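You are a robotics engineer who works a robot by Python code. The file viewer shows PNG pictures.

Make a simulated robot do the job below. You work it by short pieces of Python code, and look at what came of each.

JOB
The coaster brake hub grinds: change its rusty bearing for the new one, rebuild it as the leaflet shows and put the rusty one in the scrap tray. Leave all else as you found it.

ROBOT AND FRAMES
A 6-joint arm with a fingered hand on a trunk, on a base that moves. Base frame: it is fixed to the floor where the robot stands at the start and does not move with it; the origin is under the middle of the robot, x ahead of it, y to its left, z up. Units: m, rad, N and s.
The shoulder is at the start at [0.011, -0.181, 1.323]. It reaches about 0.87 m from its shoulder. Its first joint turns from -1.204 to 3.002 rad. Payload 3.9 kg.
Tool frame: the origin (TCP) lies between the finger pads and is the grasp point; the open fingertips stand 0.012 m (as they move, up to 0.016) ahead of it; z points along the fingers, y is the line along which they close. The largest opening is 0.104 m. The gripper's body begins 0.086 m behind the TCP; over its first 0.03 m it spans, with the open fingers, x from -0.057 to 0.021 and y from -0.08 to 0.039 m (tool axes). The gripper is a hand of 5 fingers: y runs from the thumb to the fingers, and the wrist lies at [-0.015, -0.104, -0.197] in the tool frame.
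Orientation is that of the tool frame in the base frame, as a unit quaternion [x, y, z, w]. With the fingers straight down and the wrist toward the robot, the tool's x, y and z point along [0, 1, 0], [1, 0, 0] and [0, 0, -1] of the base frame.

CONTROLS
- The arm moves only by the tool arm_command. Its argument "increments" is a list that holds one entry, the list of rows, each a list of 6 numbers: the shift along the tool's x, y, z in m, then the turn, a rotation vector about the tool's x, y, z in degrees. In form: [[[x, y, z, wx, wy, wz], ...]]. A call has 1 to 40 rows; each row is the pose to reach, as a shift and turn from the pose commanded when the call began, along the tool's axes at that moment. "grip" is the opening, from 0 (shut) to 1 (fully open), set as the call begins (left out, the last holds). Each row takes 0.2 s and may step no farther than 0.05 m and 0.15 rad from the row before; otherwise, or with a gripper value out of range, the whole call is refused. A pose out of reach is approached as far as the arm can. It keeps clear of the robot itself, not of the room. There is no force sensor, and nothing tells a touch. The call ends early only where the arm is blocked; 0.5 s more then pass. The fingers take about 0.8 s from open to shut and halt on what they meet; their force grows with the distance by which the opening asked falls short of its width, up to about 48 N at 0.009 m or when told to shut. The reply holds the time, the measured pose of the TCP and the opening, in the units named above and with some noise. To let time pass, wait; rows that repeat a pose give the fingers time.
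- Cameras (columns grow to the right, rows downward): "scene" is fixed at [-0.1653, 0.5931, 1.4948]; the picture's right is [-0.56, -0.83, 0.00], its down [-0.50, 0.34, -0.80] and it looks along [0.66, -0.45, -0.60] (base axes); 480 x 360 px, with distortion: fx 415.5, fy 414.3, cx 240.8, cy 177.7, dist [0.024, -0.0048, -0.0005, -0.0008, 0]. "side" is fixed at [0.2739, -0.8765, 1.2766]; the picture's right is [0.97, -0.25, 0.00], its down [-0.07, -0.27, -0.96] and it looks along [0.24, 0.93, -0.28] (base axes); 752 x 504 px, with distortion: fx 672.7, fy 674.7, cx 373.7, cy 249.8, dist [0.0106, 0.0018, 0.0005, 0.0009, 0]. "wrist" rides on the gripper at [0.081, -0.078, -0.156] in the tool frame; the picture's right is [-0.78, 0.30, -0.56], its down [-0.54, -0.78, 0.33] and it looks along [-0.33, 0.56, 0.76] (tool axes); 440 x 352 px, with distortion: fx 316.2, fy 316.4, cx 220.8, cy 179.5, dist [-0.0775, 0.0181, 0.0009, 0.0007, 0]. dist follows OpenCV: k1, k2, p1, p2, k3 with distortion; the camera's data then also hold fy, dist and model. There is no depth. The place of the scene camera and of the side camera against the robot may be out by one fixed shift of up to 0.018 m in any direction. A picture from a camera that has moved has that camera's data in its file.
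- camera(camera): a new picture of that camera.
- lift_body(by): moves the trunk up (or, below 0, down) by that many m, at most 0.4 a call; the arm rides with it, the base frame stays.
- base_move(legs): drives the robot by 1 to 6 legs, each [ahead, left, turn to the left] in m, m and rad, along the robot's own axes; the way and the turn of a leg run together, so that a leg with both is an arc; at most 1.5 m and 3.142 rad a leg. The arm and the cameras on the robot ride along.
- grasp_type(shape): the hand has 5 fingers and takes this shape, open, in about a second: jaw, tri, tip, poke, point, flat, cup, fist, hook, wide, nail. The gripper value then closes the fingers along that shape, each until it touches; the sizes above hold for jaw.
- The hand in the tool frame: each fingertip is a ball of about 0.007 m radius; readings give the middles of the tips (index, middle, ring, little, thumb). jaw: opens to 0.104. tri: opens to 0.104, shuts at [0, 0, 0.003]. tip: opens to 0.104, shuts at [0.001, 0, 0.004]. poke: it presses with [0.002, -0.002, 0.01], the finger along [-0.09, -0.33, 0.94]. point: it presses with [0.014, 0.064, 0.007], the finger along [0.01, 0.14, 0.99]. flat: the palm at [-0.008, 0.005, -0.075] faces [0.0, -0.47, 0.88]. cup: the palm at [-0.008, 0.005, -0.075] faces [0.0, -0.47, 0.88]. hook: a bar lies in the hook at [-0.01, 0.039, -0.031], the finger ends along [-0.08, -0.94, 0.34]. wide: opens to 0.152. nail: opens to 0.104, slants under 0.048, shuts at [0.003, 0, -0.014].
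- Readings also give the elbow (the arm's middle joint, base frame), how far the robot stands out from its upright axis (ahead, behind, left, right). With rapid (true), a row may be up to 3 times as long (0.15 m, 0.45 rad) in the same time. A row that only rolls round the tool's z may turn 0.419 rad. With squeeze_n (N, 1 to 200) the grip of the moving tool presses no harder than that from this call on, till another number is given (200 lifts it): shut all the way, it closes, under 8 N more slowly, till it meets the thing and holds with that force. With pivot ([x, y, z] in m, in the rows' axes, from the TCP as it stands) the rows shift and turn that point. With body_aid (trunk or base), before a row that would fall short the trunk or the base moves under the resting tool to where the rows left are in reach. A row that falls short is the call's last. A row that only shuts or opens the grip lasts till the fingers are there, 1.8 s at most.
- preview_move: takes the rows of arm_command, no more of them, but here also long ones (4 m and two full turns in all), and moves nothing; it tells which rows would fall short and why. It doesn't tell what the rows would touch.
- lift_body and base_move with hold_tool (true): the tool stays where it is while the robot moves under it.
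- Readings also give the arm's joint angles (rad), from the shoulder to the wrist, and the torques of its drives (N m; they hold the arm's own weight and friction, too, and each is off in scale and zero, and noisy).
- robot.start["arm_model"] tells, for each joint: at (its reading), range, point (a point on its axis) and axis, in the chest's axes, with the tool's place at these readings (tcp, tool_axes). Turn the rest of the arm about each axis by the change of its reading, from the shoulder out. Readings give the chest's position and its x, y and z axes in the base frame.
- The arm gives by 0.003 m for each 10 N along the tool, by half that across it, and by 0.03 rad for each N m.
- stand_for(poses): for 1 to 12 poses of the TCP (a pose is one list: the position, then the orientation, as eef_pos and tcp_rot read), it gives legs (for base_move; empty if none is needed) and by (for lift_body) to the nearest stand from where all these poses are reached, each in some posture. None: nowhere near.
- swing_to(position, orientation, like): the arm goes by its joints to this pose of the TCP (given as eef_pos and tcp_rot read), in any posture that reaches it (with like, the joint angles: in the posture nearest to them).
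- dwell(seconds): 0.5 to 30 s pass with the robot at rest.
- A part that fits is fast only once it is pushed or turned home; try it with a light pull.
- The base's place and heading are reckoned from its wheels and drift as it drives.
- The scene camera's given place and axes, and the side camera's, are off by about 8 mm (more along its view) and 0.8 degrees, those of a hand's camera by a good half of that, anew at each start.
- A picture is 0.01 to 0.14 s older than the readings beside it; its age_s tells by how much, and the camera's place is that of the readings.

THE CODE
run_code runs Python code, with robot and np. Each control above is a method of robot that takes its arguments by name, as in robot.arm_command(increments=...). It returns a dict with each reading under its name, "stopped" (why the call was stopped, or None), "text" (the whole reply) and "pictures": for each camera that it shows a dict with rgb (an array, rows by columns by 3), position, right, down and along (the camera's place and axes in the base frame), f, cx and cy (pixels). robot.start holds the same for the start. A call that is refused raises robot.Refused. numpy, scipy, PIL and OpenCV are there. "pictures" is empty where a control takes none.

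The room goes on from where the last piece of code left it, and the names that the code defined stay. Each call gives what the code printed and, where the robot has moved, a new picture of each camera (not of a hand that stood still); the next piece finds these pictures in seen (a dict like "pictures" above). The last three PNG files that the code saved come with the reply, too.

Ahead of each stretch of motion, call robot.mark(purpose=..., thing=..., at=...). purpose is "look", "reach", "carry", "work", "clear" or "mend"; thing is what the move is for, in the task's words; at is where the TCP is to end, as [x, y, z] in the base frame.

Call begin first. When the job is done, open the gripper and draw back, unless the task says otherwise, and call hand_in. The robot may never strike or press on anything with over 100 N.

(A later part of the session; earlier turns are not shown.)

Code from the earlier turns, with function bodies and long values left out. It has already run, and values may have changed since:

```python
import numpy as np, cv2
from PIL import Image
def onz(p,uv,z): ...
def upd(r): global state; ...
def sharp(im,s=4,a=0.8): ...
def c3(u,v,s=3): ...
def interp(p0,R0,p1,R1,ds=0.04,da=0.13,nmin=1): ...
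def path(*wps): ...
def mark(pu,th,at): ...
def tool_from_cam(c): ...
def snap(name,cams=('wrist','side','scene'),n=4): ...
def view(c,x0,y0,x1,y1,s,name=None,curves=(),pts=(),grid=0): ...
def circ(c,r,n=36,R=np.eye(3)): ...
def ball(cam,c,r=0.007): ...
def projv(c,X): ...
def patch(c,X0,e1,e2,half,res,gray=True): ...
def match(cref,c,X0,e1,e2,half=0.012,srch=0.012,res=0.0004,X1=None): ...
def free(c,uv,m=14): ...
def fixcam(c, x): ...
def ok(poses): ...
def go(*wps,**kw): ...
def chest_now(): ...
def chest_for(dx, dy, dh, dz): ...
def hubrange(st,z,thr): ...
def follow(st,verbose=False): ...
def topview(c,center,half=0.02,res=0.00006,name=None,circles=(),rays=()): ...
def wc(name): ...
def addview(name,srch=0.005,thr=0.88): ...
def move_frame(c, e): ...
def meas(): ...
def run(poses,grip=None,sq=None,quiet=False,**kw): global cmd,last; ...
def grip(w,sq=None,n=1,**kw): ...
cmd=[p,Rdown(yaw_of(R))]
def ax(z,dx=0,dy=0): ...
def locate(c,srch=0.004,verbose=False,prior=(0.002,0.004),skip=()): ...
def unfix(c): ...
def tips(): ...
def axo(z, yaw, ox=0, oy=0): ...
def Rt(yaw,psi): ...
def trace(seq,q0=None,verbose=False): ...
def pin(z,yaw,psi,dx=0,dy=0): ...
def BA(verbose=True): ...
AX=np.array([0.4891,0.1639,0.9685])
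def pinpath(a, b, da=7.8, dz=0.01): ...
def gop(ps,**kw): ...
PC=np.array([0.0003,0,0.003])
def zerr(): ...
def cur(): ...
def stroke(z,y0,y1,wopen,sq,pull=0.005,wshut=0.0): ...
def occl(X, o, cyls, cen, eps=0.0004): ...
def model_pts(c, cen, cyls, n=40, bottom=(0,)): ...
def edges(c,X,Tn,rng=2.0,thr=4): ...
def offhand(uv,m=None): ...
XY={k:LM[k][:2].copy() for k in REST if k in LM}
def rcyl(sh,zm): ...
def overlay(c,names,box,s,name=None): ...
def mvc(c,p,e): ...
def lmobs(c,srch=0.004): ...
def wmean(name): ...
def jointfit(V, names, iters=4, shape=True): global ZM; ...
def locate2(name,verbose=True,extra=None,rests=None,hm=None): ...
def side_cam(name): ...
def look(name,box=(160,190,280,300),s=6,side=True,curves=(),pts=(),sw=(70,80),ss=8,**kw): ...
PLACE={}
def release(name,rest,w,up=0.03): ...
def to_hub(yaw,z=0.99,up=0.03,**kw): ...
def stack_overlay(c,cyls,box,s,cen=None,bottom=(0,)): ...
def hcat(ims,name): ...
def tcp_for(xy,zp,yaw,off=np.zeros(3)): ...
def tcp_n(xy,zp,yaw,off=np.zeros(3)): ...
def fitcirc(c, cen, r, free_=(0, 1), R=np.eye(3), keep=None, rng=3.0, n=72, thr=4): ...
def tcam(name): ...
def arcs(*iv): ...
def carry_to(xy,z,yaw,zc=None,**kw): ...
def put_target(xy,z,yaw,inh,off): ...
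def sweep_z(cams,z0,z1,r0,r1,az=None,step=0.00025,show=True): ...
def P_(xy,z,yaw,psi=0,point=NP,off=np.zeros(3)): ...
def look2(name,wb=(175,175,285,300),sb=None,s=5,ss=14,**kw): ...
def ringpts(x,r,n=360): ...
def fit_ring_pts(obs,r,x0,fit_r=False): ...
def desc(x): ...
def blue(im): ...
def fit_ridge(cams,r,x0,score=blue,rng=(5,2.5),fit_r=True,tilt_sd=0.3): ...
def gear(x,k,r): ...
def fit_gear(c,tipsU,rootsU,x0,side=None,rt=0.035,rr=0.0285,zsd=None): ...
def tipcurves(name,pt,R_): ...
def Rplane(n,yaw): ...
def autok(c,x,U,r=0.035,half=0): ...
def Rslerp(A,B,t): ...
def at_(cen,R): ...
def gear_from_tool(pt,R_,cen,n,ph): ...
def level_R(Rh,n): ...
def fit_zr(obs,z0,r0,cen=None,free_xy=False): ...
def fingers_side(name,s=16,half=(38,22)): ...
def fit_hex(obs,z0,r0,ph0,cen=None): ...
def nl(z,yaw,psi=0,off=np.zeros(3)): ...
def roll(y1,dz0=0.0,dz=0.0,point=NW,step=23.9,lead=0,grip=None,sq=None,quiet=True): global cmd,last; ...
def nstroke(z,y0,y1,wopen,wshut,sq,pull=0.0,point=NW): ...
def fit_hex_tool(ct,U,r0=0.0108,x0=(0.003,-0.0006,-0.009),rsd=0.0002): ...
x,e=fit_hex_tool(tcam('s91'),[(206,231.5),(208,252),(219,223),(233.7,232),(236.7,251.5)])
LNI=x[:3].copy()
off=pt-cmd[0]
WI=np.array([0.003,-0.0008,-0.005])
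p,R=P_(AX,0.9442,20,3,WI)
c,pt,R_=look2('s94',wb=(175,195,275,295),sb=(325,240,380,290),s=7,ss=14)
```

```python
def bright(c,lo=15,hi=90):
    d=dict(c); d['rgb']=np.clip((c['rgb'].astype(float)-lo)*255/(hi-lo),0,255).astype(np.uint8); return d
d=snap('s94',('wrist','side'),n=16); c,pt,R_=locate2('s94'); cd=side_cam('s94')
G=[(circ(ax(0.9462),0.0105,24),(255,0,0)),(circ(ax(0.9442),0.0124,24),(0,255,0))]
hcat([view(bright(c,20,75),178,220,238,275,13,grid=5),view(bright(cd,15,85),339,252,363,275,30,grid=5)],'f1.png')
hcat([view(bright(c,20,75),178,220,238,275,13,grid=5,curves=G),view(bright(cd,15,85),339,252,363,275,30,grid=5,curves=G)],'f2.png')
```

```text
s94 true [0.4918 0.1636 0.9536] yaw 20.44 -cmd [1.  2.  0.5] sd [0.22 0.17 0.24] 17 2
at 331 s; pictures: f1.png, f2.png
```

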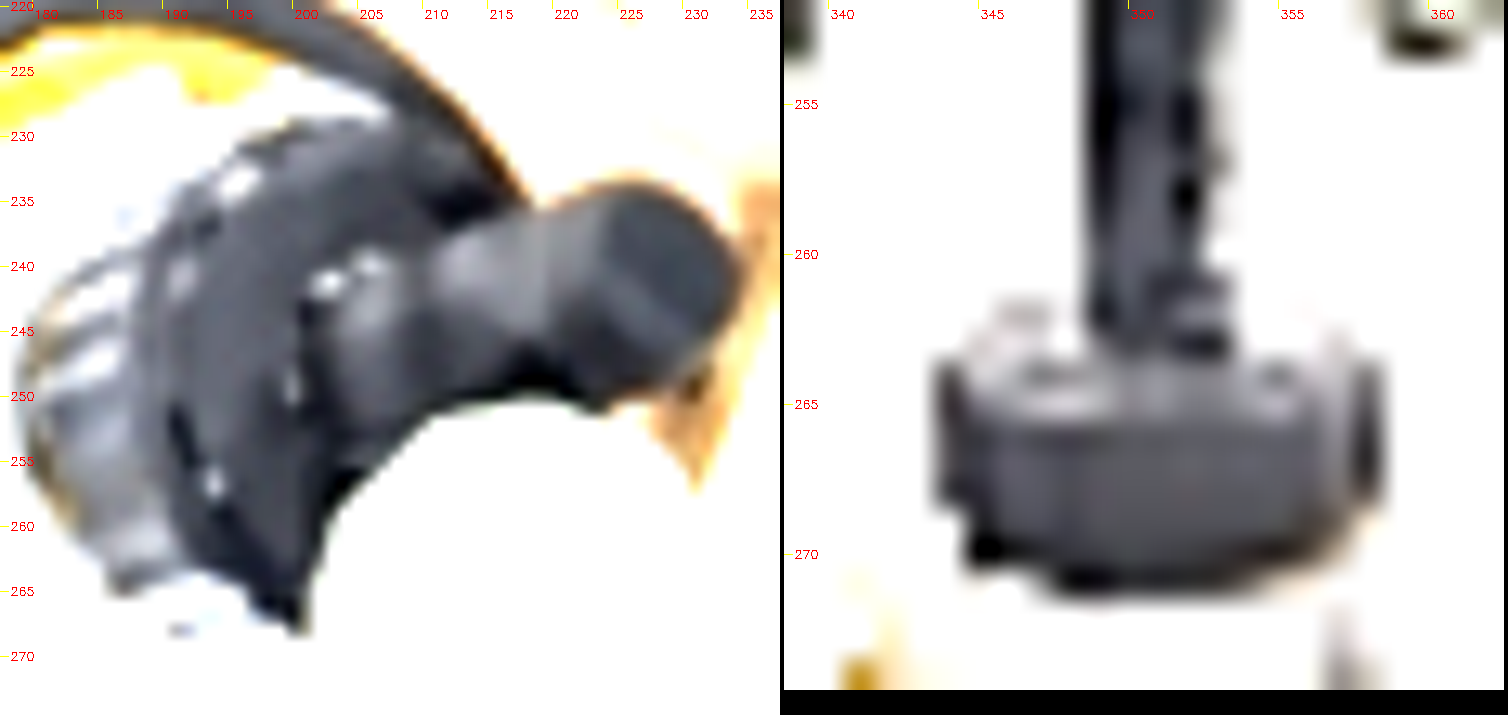

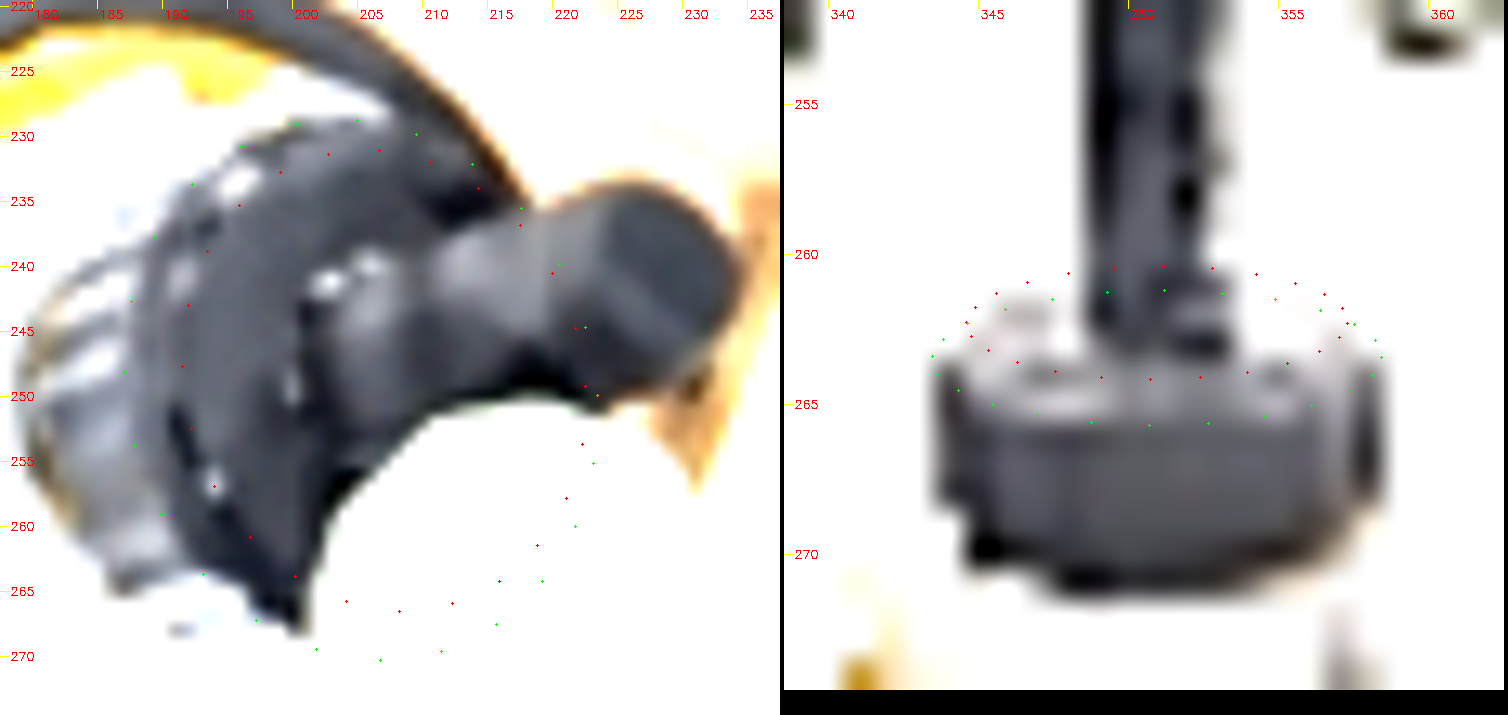

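```python
off=pt-cmd[0]; WI=np.array([0.0032,-0.0007,-0.005])
p,R=P_(AX,0.9440,20,3,WI,off)
go((p+[0,0,0.004],R,0.006),(p,R,0.003))
c,pt,R_=look2('s95',wb=(185,195,285,295),sb=(325,240,380,290),s=7,ss=14); tips()
print('nail',pt+R_@WI)
```

```text
t332.2 [0.4899 0.1591 0.9381] yaw 20.5 err [ 0.2 -0.3 -0.3] [-0.17  0.2   0.47] w19.4 I [  3.2  16.7 -14.6] T [  4.  -17.9 -15. ] 
s95 true [0.4911 0.1605 0.9382] yaw 20.49 -cmd [ 1.3  1.1 -0.1] sd [0.24 0.18 0.27] 16 2
tips [[3.2, 16.7, -14.6], [-8.7, -4.2, -46.6], [4.0, -17.9, -15.0]] tau [17.48, -0.01, -0.01, 5.57, -0.69, 1.0, 0.03]
nail [0.4894 0.163  0.9434]
at 332 s; pictures: scene, wrist, side, s95.png
```

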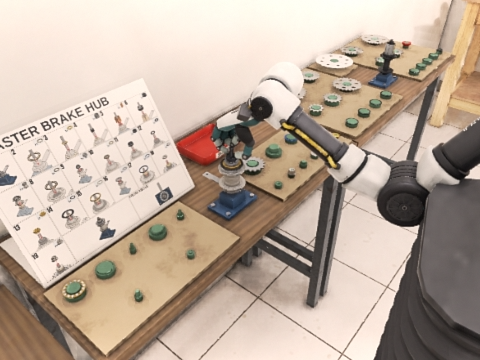

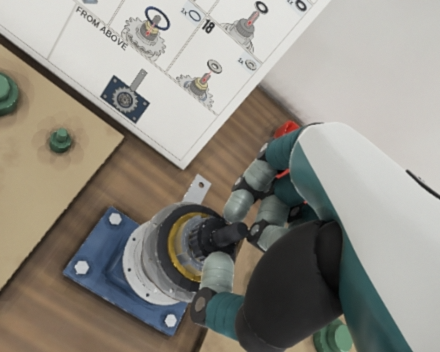

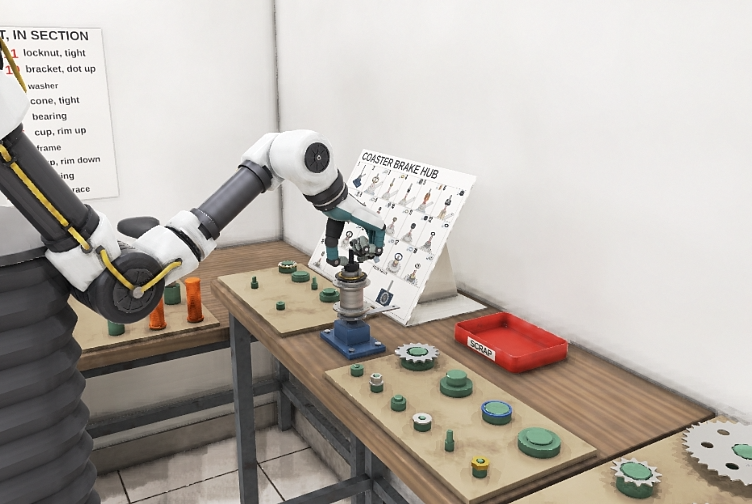

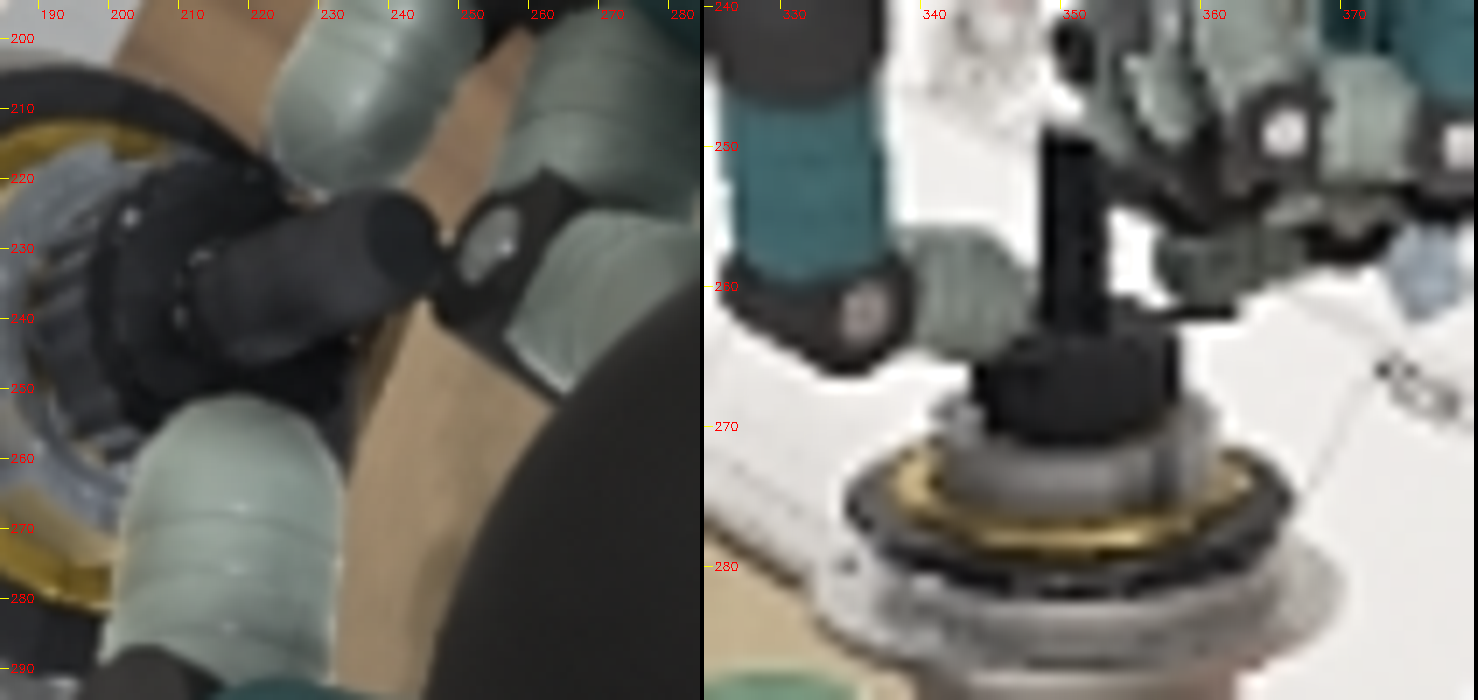

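```python
grip(0.0,5); tips()
mark('carry','black washer',np.r_[XY['r1'],0.815])
go((cmd[0]+[0,0.0007,0.008],cmd[1],0.004))
c,pt,R_=look2('s96',wb=(185,195,285,295),sb=(325,240,380,290),s=7,ss=14); tips()
```

```text
t333.3 [0.4901 0.1593 0.9378] yaw 20.4 err [ 0.3 -0.1 -0.6] [-0.02  0.13  0.37] w14.9 I [  3.   15.  -12.9] T [  2.6 -16.3 -15.6] 
tips [[3.0, 15.0, -12.9], [-8.0, -4.0, -52.4], [2.6, -16.3, -15.6]] tau [16.17, -0.7, -0.07, 5.05, -0.51, 0.38, -0.01]
t334.3 [0.4906 0.1603 0.9455] yaw 20.4 err [ 0.8  0.3 -0.9] [-0.11  0.16  0.36] w14.5 I [  3.   15.  -12.9] T [  2.  -15.6 -14.7] 
s96 true [0.4905 0.1609 0.9452] yaw 20.43 -cmd [ 0.7  0.8 -1.1] sd [0.24 0.19 0.27] 17 2
tips [[3.0, 15.0, -12.9], [-7.7, -2.9, -56.8], [2.0, -15.6, -14.7]] tau [18.5, -1.59, -0.05, 5.93, -0.33, 0.93, 0.06]
at 334 s; pictures: scene, wrist, side, s96.png
```

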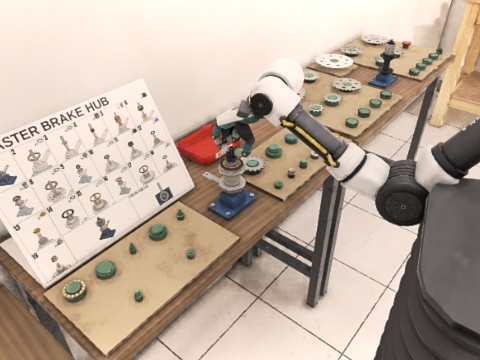

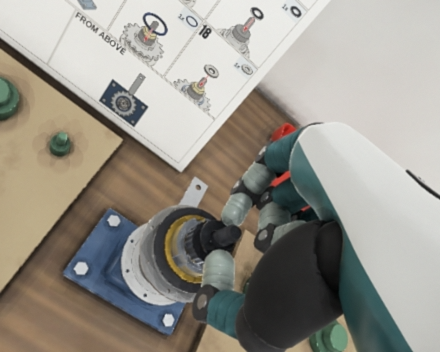

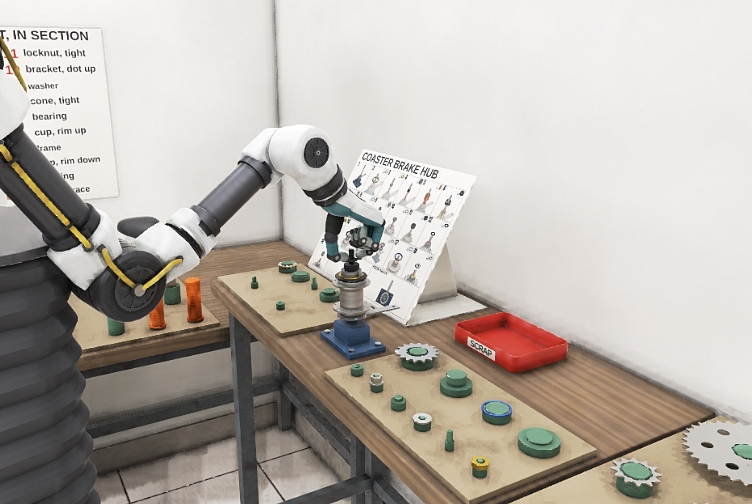

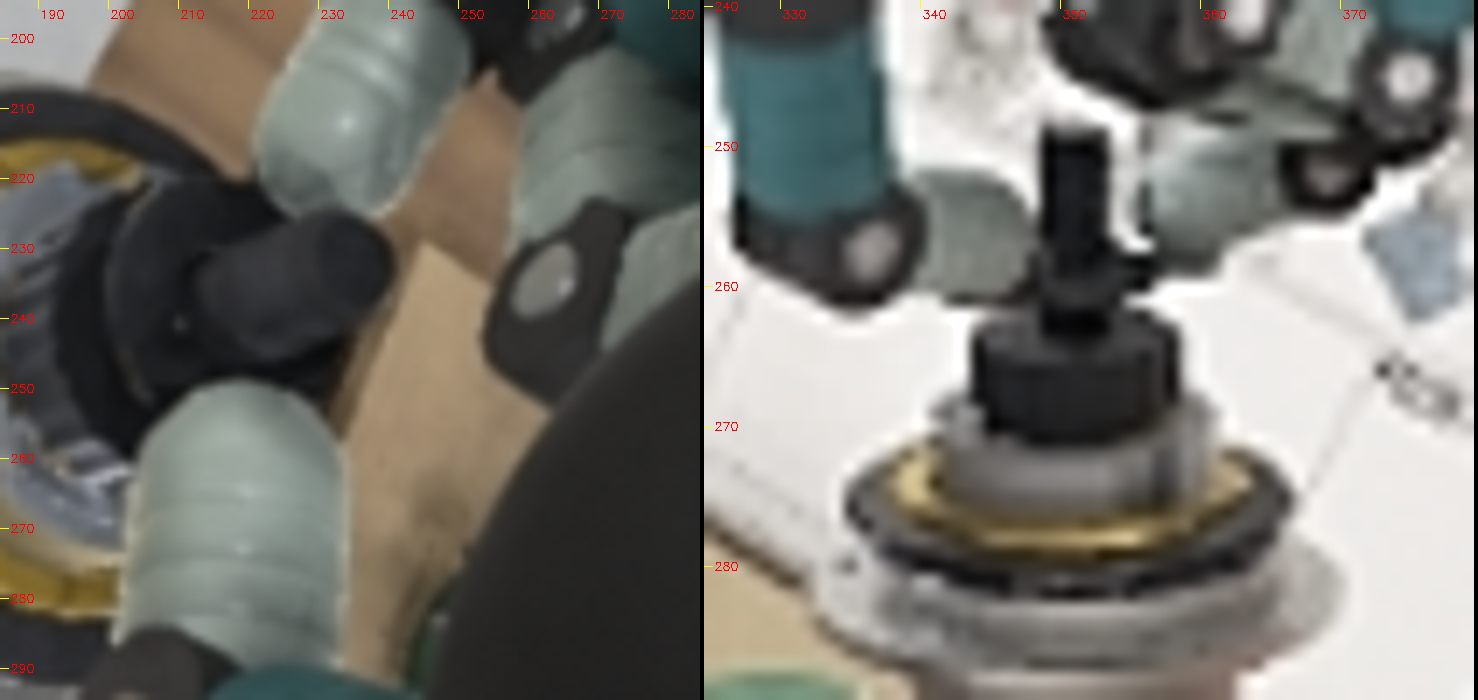

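```python
WI2=R_.T@(ax(0.9515)-pt); print(WI2)
tgt=put_target(XY['r1'],0.828,20,WI2,np.array([0.001,0.001,0]))
go((cmd[0]+[0,0,0.026],cmd[1],0.009),(np.r_[0.478,0.09,0.97],20,0.03),(tgt+[0.001,0.006,0.04],20,0.04),(tgt,20,0.025))
c,pt,R_=look2('s97',wb=(175,195,275,295),s=7,ss=14); tips()
```

```text
[ 0.0036 -0.0003 -0.0061]
t337.0 [0.4687 0.0328 0.8263] yaw 20.4 err [ 0.6  1.5 -1.7] [0.29 0.4  0.4 ] w14.5 I [  3.   15.  -12.9] T [  2.3 -16.1 -14.5] 
s97 true [0.4691 0.0315 0.8279] yaw 20.52 -cmd [ 1.1  0.2 -0.1] sd [0.35 0.11 0.56] 1 1
tips [[3.0, 15.0, -12.9], [-7.7, -2.9, -56.8], [2.3, -16.1, -14.5]] tau [11.17, 3.31, -0.18, 6.27, -0.89, 0.97, 0.04]
at 337 s; pictures: scene, wrist, side, s97.png
```

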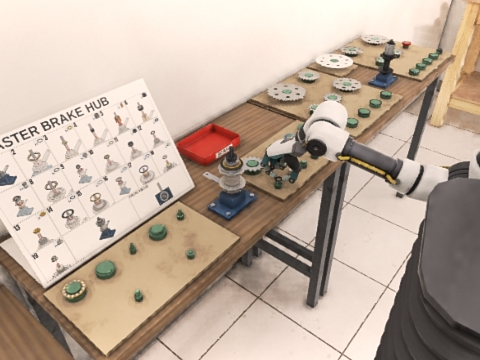

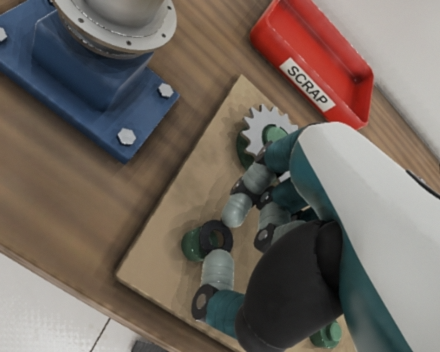

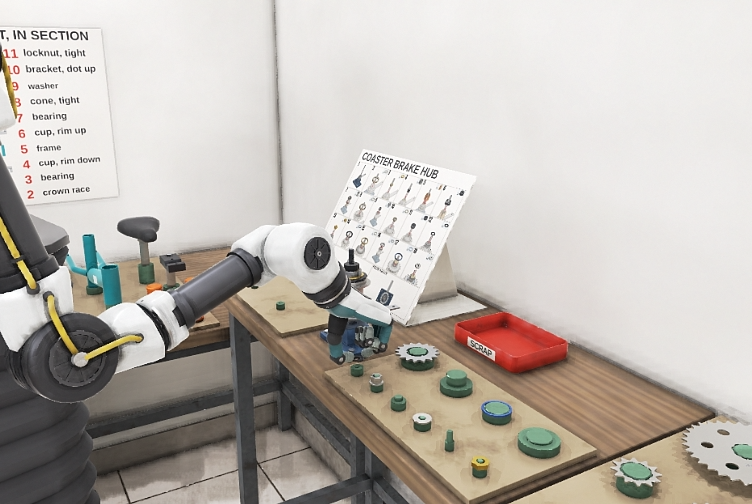

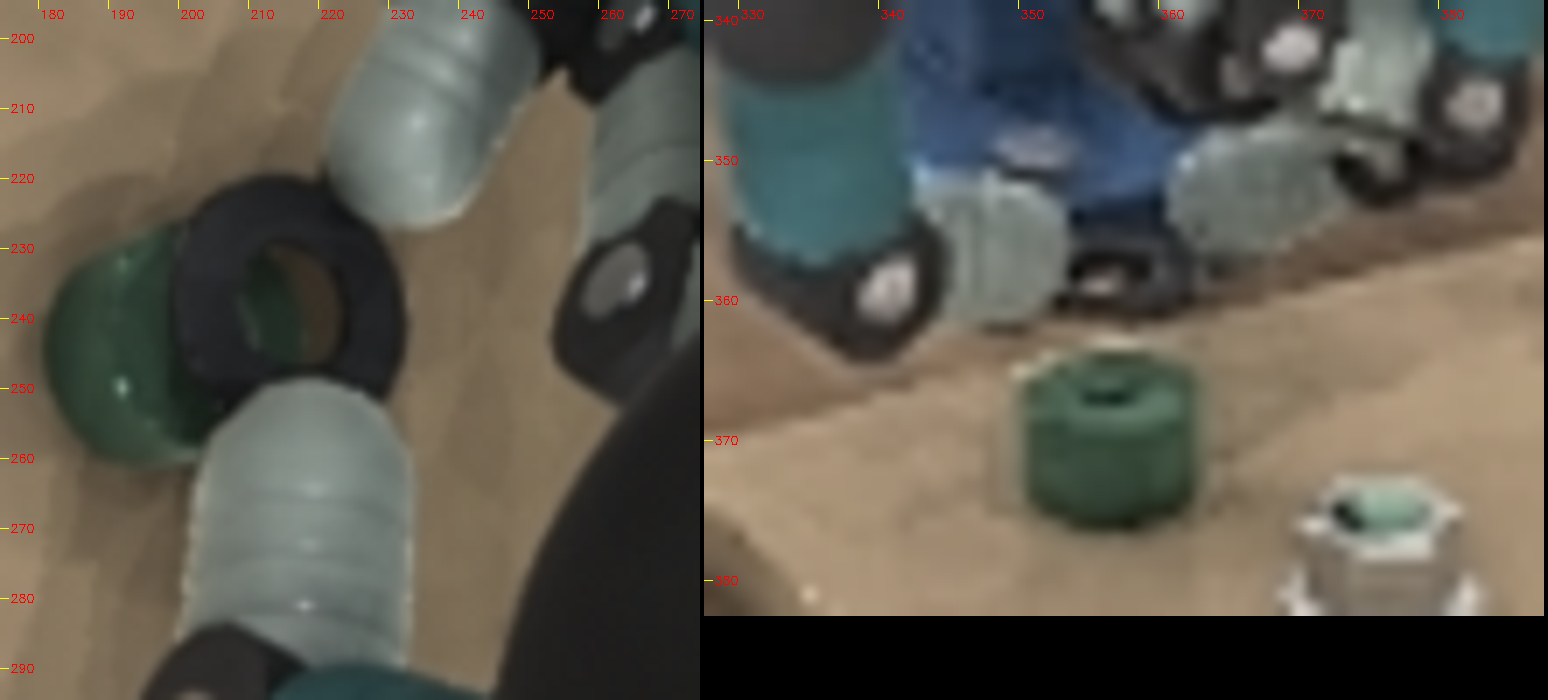

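```python
def inhand(name,r,cen,free=(0,1),keep=None,show=None,rng=3.0,box=(185,205,250,270),s=10):
    ct=tcam(name); keep=keep or arcs((-50,50),(130,230))
    cc,x,X,q=fitcirc(ct,cen,r,free,keep=keep,rng=rng); print('in hand',(cc*1e3).round(1),'tilt',np.degrees(x[3:5]).round(1),'r %.1f'%((r+x[5])*1e3),q)
    if show: view(ct,*box,s,show,curves=[(X,(255,0,0))],grid=10)
    return cc,x
cc,x=inhand('s97',0.0105,[0.0036,-0.0003,-0.007],(0,1,5),keep=arcs((-40,75),(120,200)),show='f1.png')
off=pt-cmd[0]; print(off, XY['r1'], pt+R_@cc)
d=side_cam('s97'); print(projv(d,np.array([pt+R_@cc,np.r_[XY['r1'],0.821]])))
```

```text
in hand [ 4.9 -1.4 -7. ] tilt [0. 0.] r 11.4 (33.0, 0.26)
[ 0.0011  0.0002 -0.0001] [0.4676 0.0356] [0.4662 0.0355 0.8349]
[[355.878  358.1656]
 [356.7902 366.4351]]
at 337 s; pictures: f1.png
```

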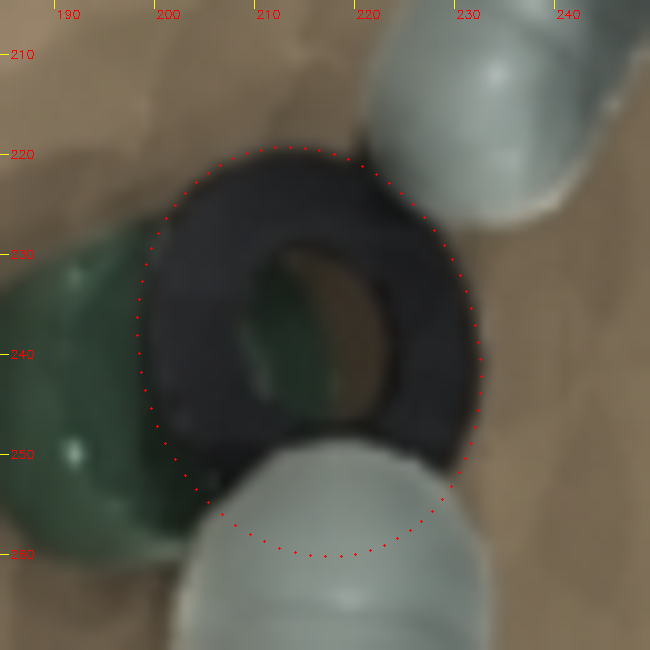

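```python
cc=onz(tcam('s97'),(216,238),-0.007); print(cc)
p=put_target(XY['r1'],0.8152,20,cc,off)
mark('carry','black washer',p)
go((p+[0,0,0.004],20,0.005),(p,20,0.002))
c,pt,R_=look2('s98',wb=(175,195,275,295),s=7,ss=14); print(pt+R_@cc)
```

```text
[ 0.0052 -0.0007 -0.007 ]
t338.0 [0.4681 0.0308 0.8148] yaw 20.3 err [-0.8  0.  -0.5] [-0.12  0.05  0.26] w14.6 I [  3.   15.  -12.9] T [  2.3 -16.1 -14.5] 
s98 true [0.4699 0.0317 0.8148] yaw 20.30 -cmd [ 1.   0.9 -0.5] sd [0.49 0.16 0.78] 1 1
[0.4675 0.0363 0.8218]
at 338 s; pictures: scene, wrist, side, s98.png
```

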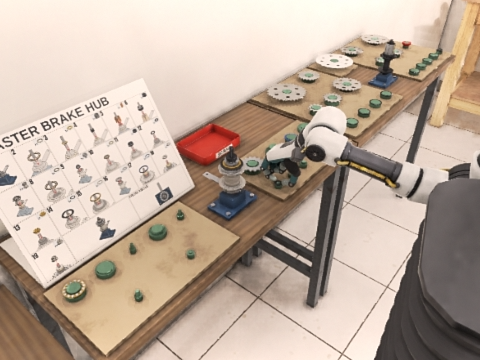

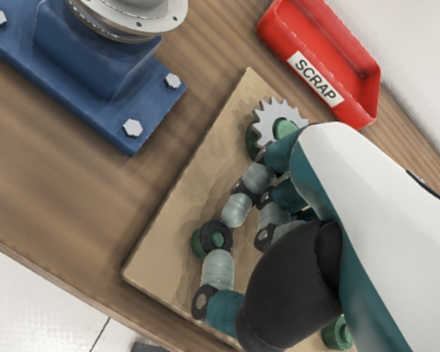

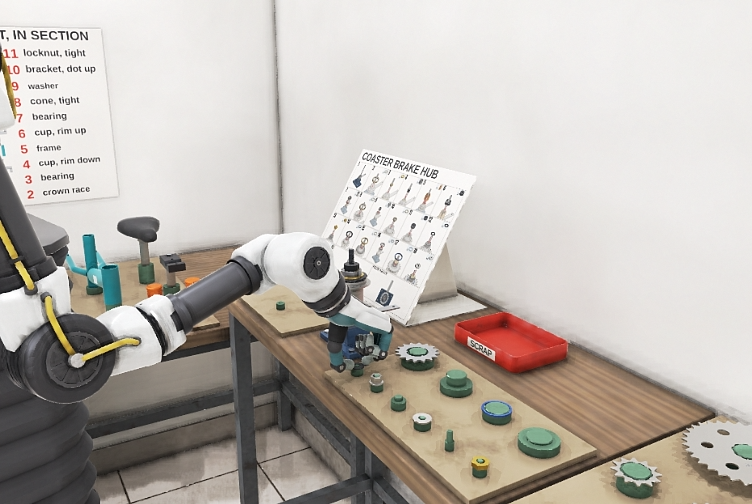

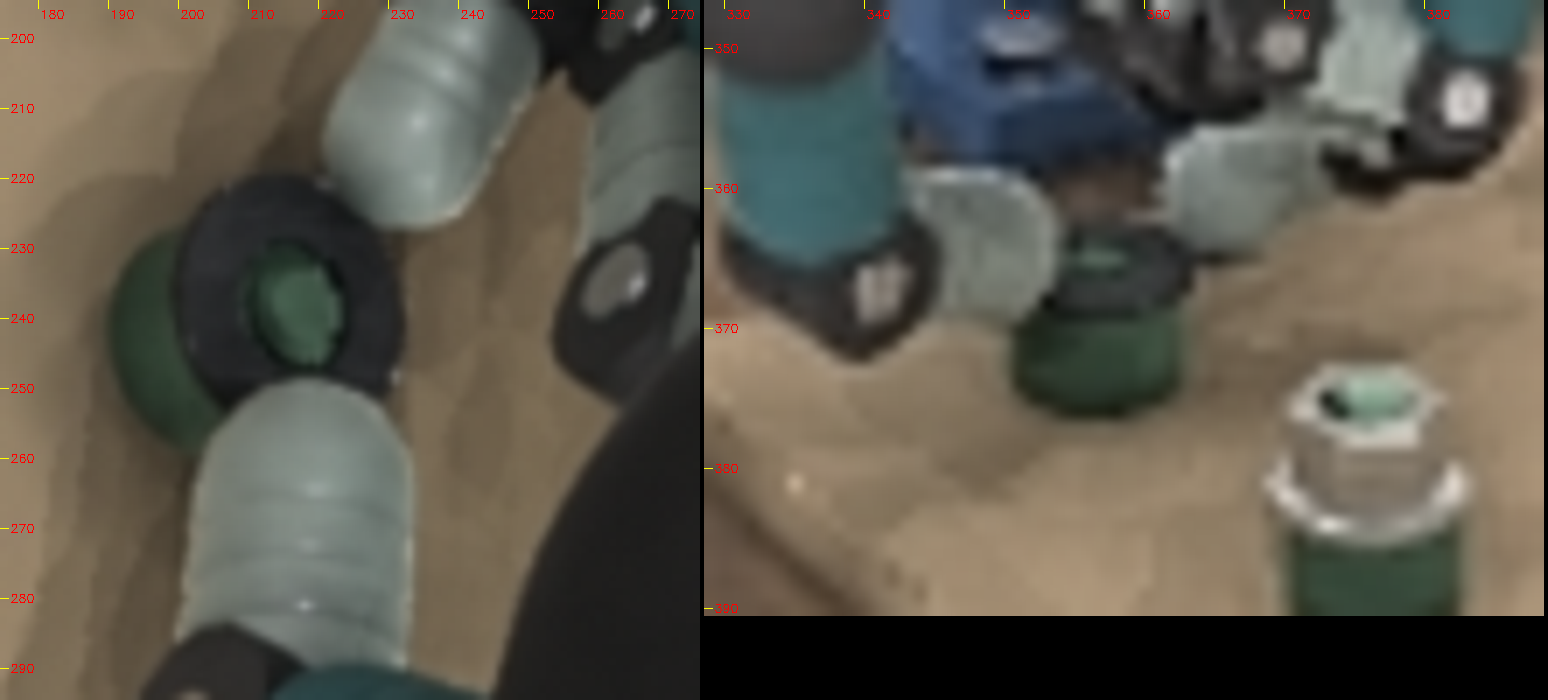

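```python
release('black washer','r1',0.024); PLACE['black washer']['true']=pt.copy()
go((cmd[0]+[0,0,0.03],20,0.015),quiet=True)
mark('reach','cone',pin(0.9405,-15,55)[0])
go((np.r_[0.478,0.09,0.96],Rt(8,25),0.04,0.145),(*pin(0.972,0,40),0.04,0.145),quiet=True)
upd(robot.grasp_type(shape='tip'))
gop(pinpath(cur(),(0.955,-15,55))+pinpath((0.955,-15,55),(0.9402,-15,55),dz=0.006),grip=0.036,sq=200)
c,pt,R_=look2('s99',wb=(165,195,265,295),sb=(325,240,380,290),s=7,ss=14); tips()
print('pinch true',pt+R_@PC,'axis',AX)
```

```text
t339.4 [0.4683 0.0307 0.8147] yaw 20.3 err [-0.5 -0.1 -0.6] [-0.14  0.07  0.26] w24.8 I [  2.4  19.7 -14.6] T [  3.5 -21.  -15.4] 
t345.4 [0.4885 0.1606 0.9413] yaw -14.8 err [ 0.  -0.7 -0.4] [-0.07  0.14  0.16] w33.0 I [-0.2 26.1  5.7] T [ -0.2 -25.8   2.8] 
s99 true [0.4882 0.1613 0.9409] yaw -14.55 -cmd [-0.2 -0.  -0.8] sd [0.31 0.16 0.28] 28 3
tips [[-0.2, 26.1, 5.7], [-7.8, -4.7, -47.1], [-0.2, -25.8, 2.8]] tau [11.55, 0.96, -0.07, 6.24, -0.74, 1.36, -0.02]
pinch true [0.4888 0.1639 0.9394] axis [0.4891 0.1639 0.9685]
at 345 s; pictures: scene, wrist, side, s99.png
```

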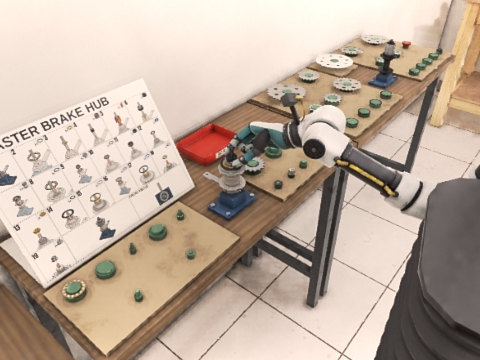

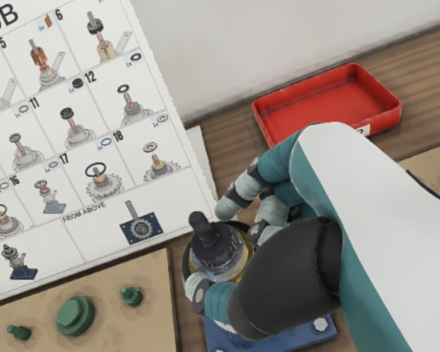

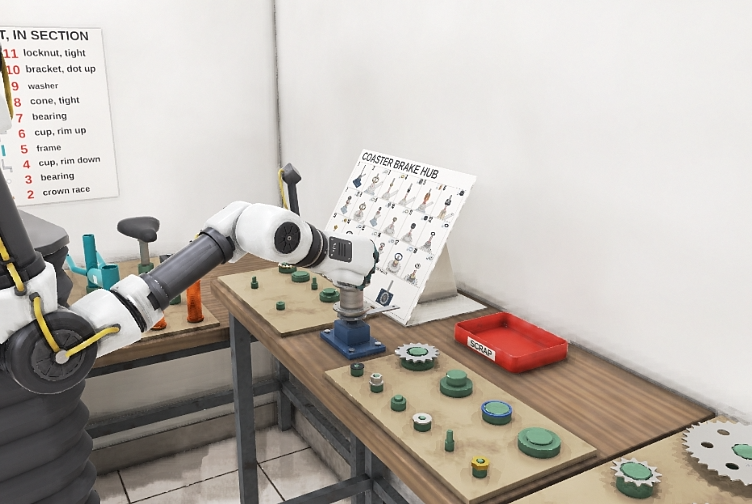

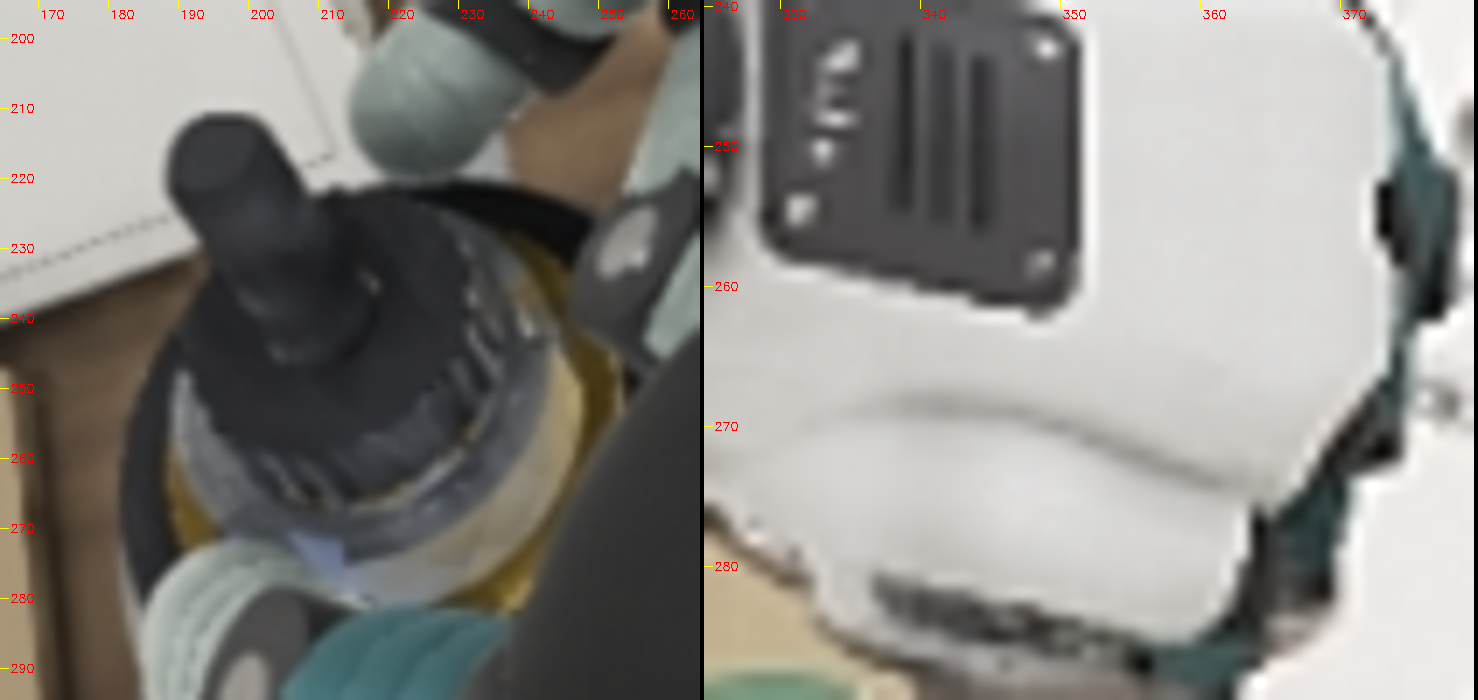

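```python
mark('work','cone',pin(0.9410,60,55)[0])
gop([pin(0.9410,-15,55)],grip=0.030,quiet=True)
grip(0.016,36); tips()
c0_,pt,R_=look2('s100',wb=(165,195,265,295),sb=(325,240,380,290),s=7,ss=14)
gop(pinpath((0.941,-15,55),(0.941,20,55),da=6))
c,pt,R_=look2('s101',wb=(165,195,265,295),sb=(325,240,380,290),s=7,ss=14); tips()
hcat([view(bright(tcam(k),15,110),180,210,250,280,10,grid=10) for k in ('s100','s101')],'f1.png')
```

```text
t347.4 [0.4883 0.1616 0.9429] yaw -14.8 err [-0.1  0.2  0.5] [-0.09  0.15  0.22] w21.0 I [-0.1 16.1  4.3] T [  0.2 -16.7   2.4] 
tips [[-0.1, 16.1, 4.3], [-7.9, -3.5, -53.5], [0.2, -16.7, 2.4]] tau [10.41, 0.6, -0.09, 5.97, -0.6, 0.77, -0.03]
s100 true [0.4889 0.1613 0.942 ] yaw -14.59 -cmd [ 0.5 -0.1 -0.5] sd [0.27 0.16 0.31] 28 3
t349.2 [0.4891 0.1645 0.9437] yaw 20.4 err [-0.9  3.   1.2] [0.35 0.33 0.39] w20.0 I [ 0.9 15.5  4.1] T [  0.  -16.5   2.2] 
s101 true [0.4887 0.1642 0.9431] yaw 20.47 -cmd [-1.3  2.8  0.7] sd [0.23 0.14 0.25] 32 6
tips [[0.9, 15.5, 4.1], [-8.3, -2.7, -59.0], [0.0, -16.5, 2.2]] tau [12.78, 7.25, -0.1, 4.43, -0.74, 0.49, -0.15]
at 349 s; pictures: scene, wrist, side, s100.png, s101.png, f1.png
```

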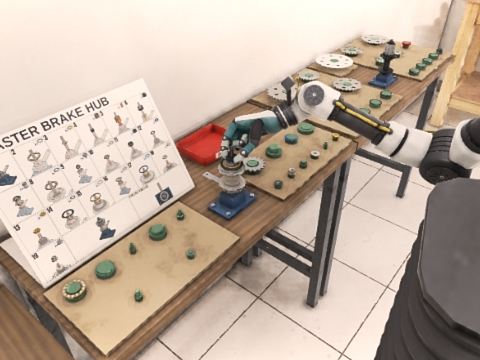

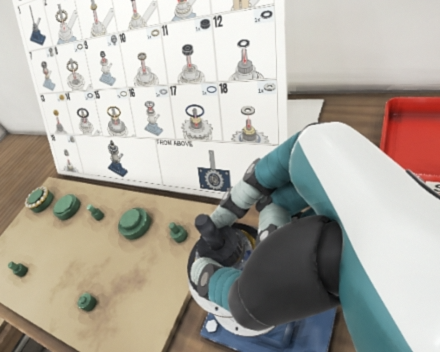

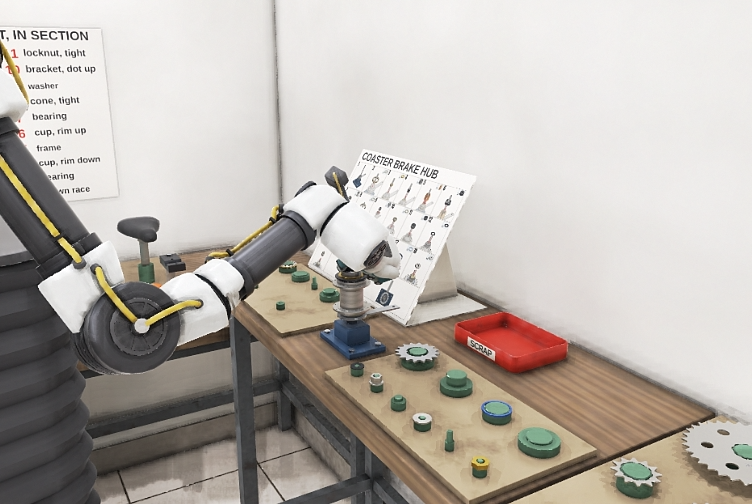

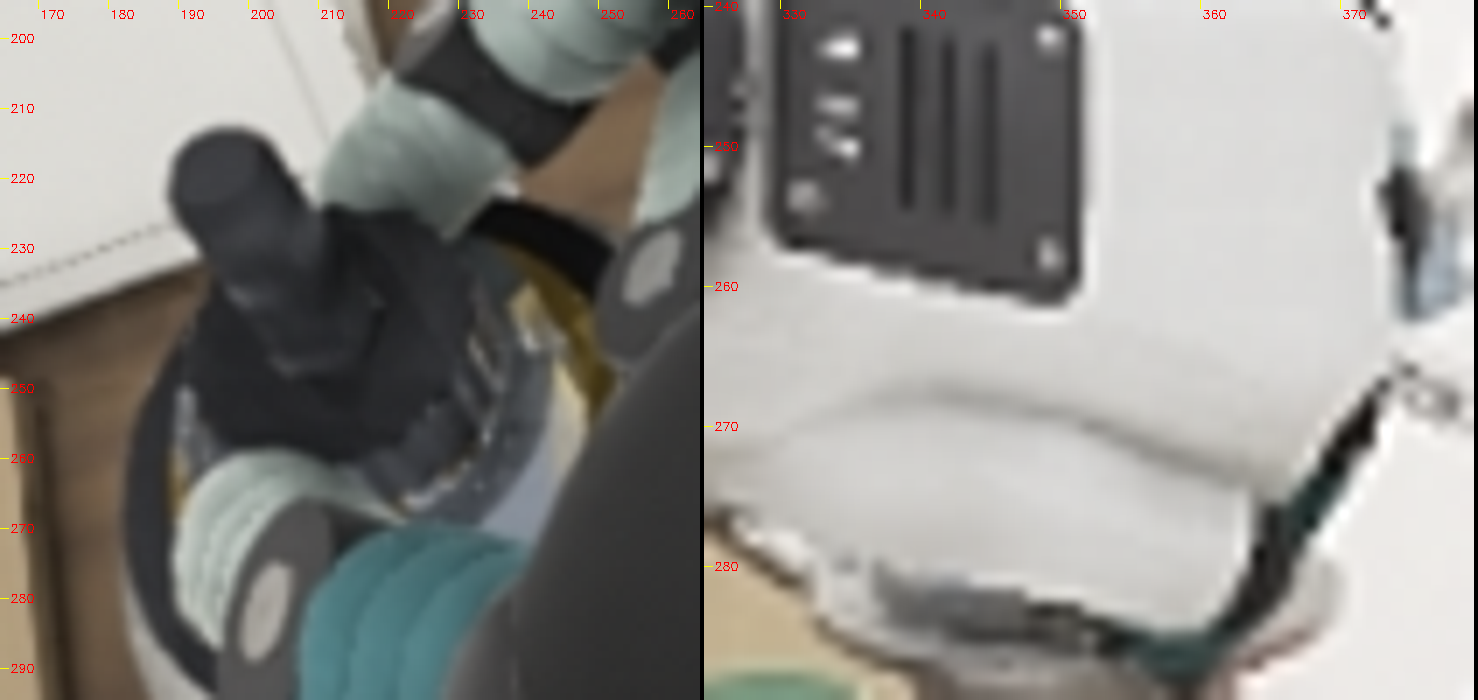

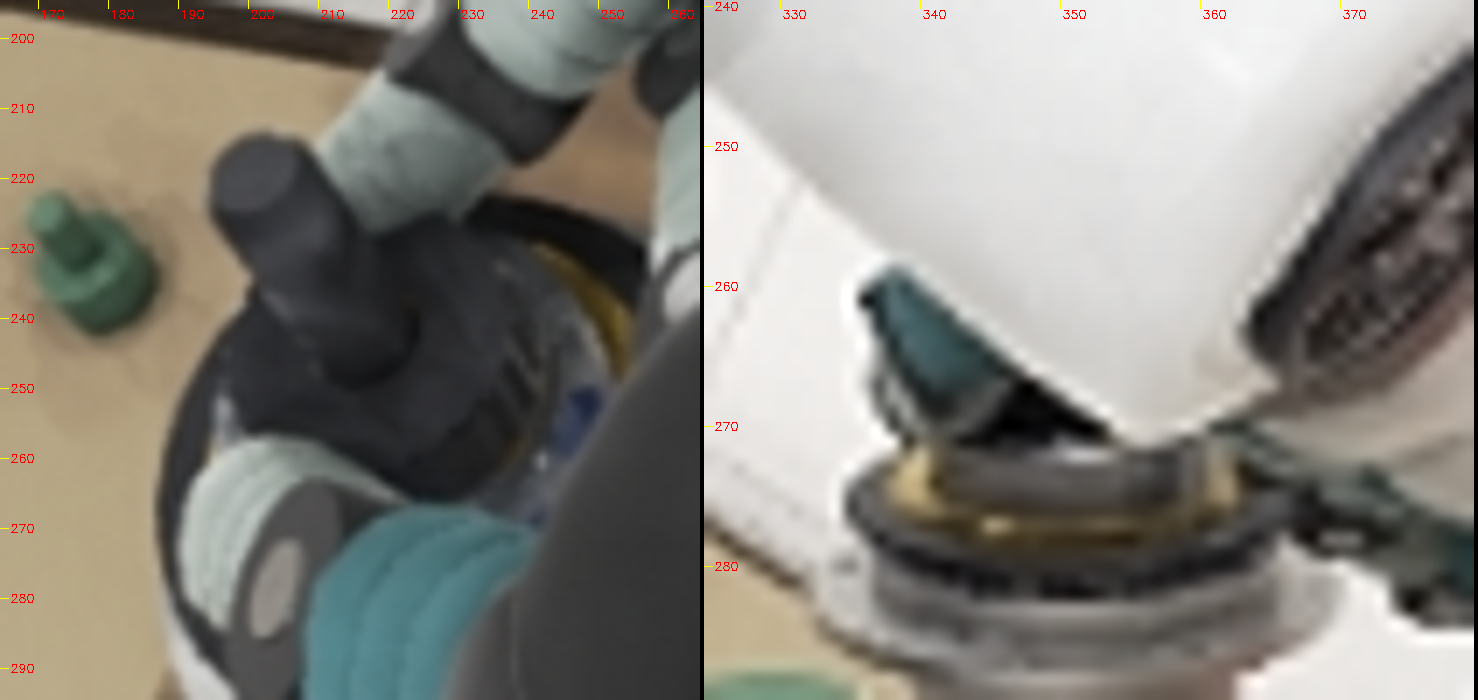

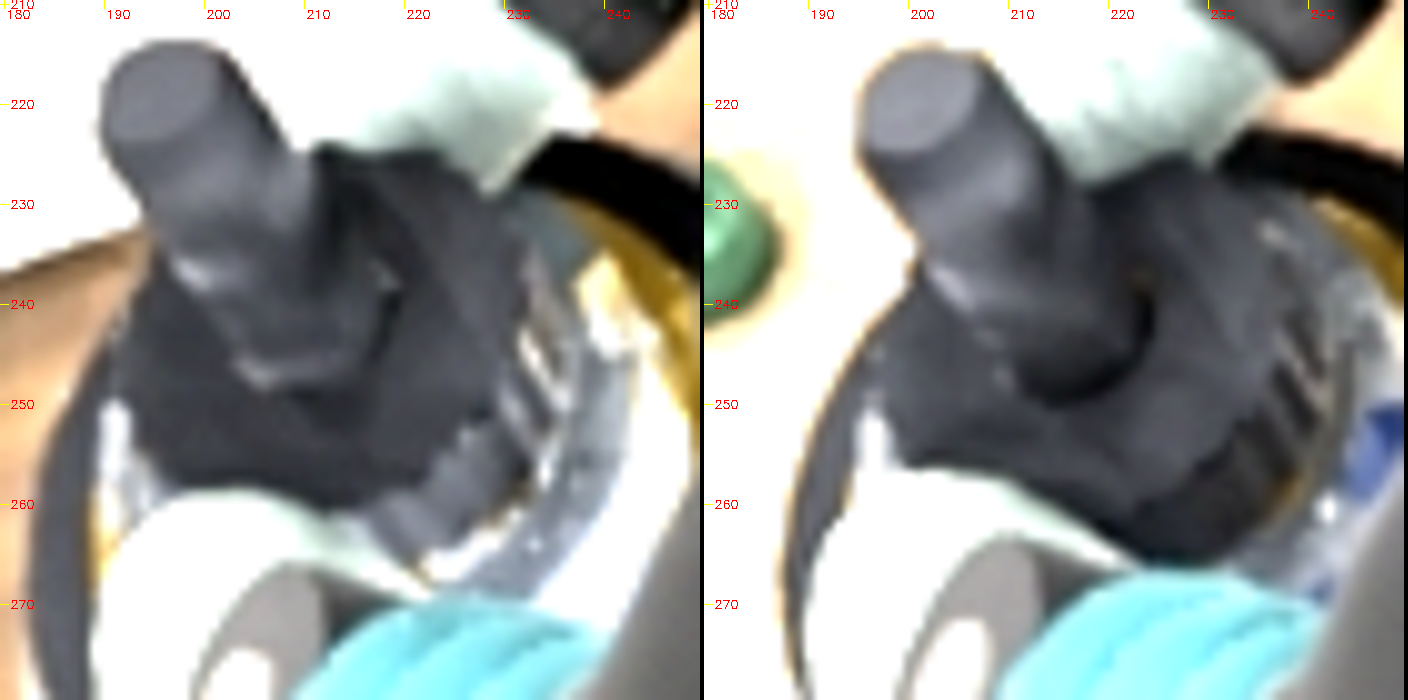

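```python
def unwrap(c,r,z0,z1,a0,a1,cen=None,da=0.25,dz=0.0001):
    cen=AX[:2] if cen is None else cen
    A,Z=np.meshgrid(np.radians(np.arange(a0,a1,da)),np.arange(z1,z0,-dz)); X=np.c_[cen[0]+r*np.cos(A).ravel(),cen[1]+r*np.sin(A).ravel(),Z.ravel()]
    uv=projv(c,X).astype(np.float32); im=cv2.remap(c['rgb'],uv[:,0].reshape(A.shape),uv[:,1].reshape(A.shape),cv2.INTER_CUBIC); im=np.ascontiguousarray(im)
    for a in range(-(-a0//10)*10,a1,10):
        x=int((a-a0)/da); cv2.line(im,(x,0),(x,8),(255,255,0),1); cv2.putText(im,str(a),(x+2,18),0,0.35,(255,0,0),1)
    return im
ims=[]
for k in ('s82','s84','s99','s100','s101'):
    c_,_,_=locate2(k,verbose=False); ims.append(unwrap(bright(c_,15,130),0.0124,0.933,0.946,130,340))
Image.fromarray(np.concatenate(ims,0)).save('f1.png')
```

```text
at 349 s; pictures: f1.png
```

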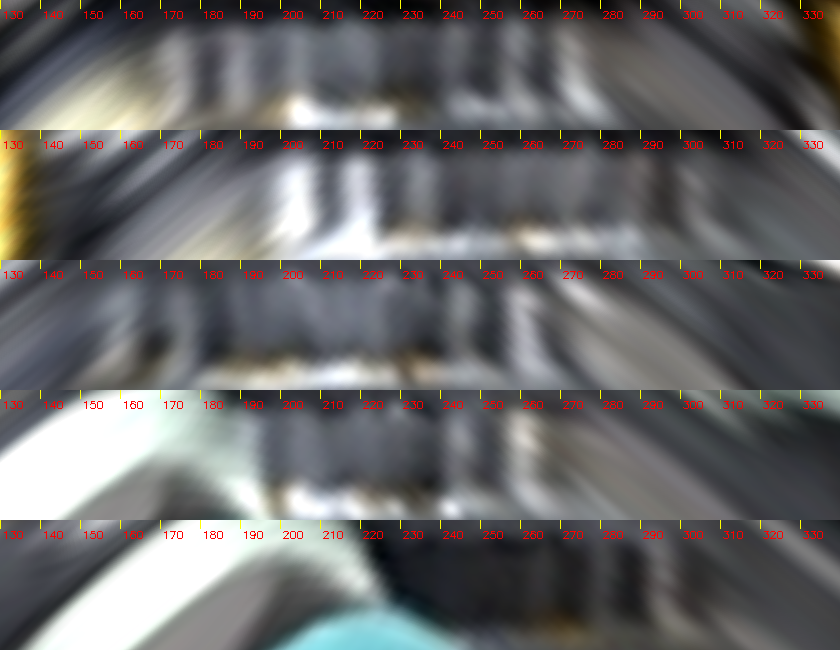

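```python
grip(0.036,200,quiet=True)
TC=np.array([-0.0003,0.001,0.0034])
mark('reach','cone',P_(AX,0.941,-6,0,TC)[0])
gop(pinpath(cur(),(0.955,18,48))+pinpath((0.955,18,48),(0.978,-6,0)),quiet=True)
upd(robot.grasp_type(shape='tri'))
go((*P_(AX,0.958,-6,0,TC),0.01),(*P_(AX,0.948,-6,0,TC),0.005),(*P_(AX,0.9412,-6,0,TC),0.004),grip=0.036,sq=200)
c,pt,R_=look2('s102',wb=(165,195,265,295),sb=(325,240,380,290),s=7,ss=14); tips()
print('pinch true',pt+R_@TC,'axis',AX)
```

```text
t355.5 [0.4878 0.1648 0.9443] yaw -5.8 err [-0.4  0.5 -0.3] [ 0.21 -0.15  0.22] w35.1 I [ 8.4 24.   4.1] T [ -0.5 -25.3   3. ] 
s102 true [0.4883 0.1648 0.944 ] yaw -5.71 -cmd [ 0.1  0.5 -0.6] sd [0.24 0.19 0.25] 12 1
tips [[8.4, 24.0, 4.1], [-9.9, 23.0, 3.6], [-0.5, -25.3, 3.0]] tau [17.43, -2.22, -0.11, 5.67, -0.99, 0.81, 0.0]
pinch true [0.4892 0.1644 0.9406] axis [0.4891 0.1639 0.9685]
at 356 s; pictures: scene, wrist, side, s102.png
```

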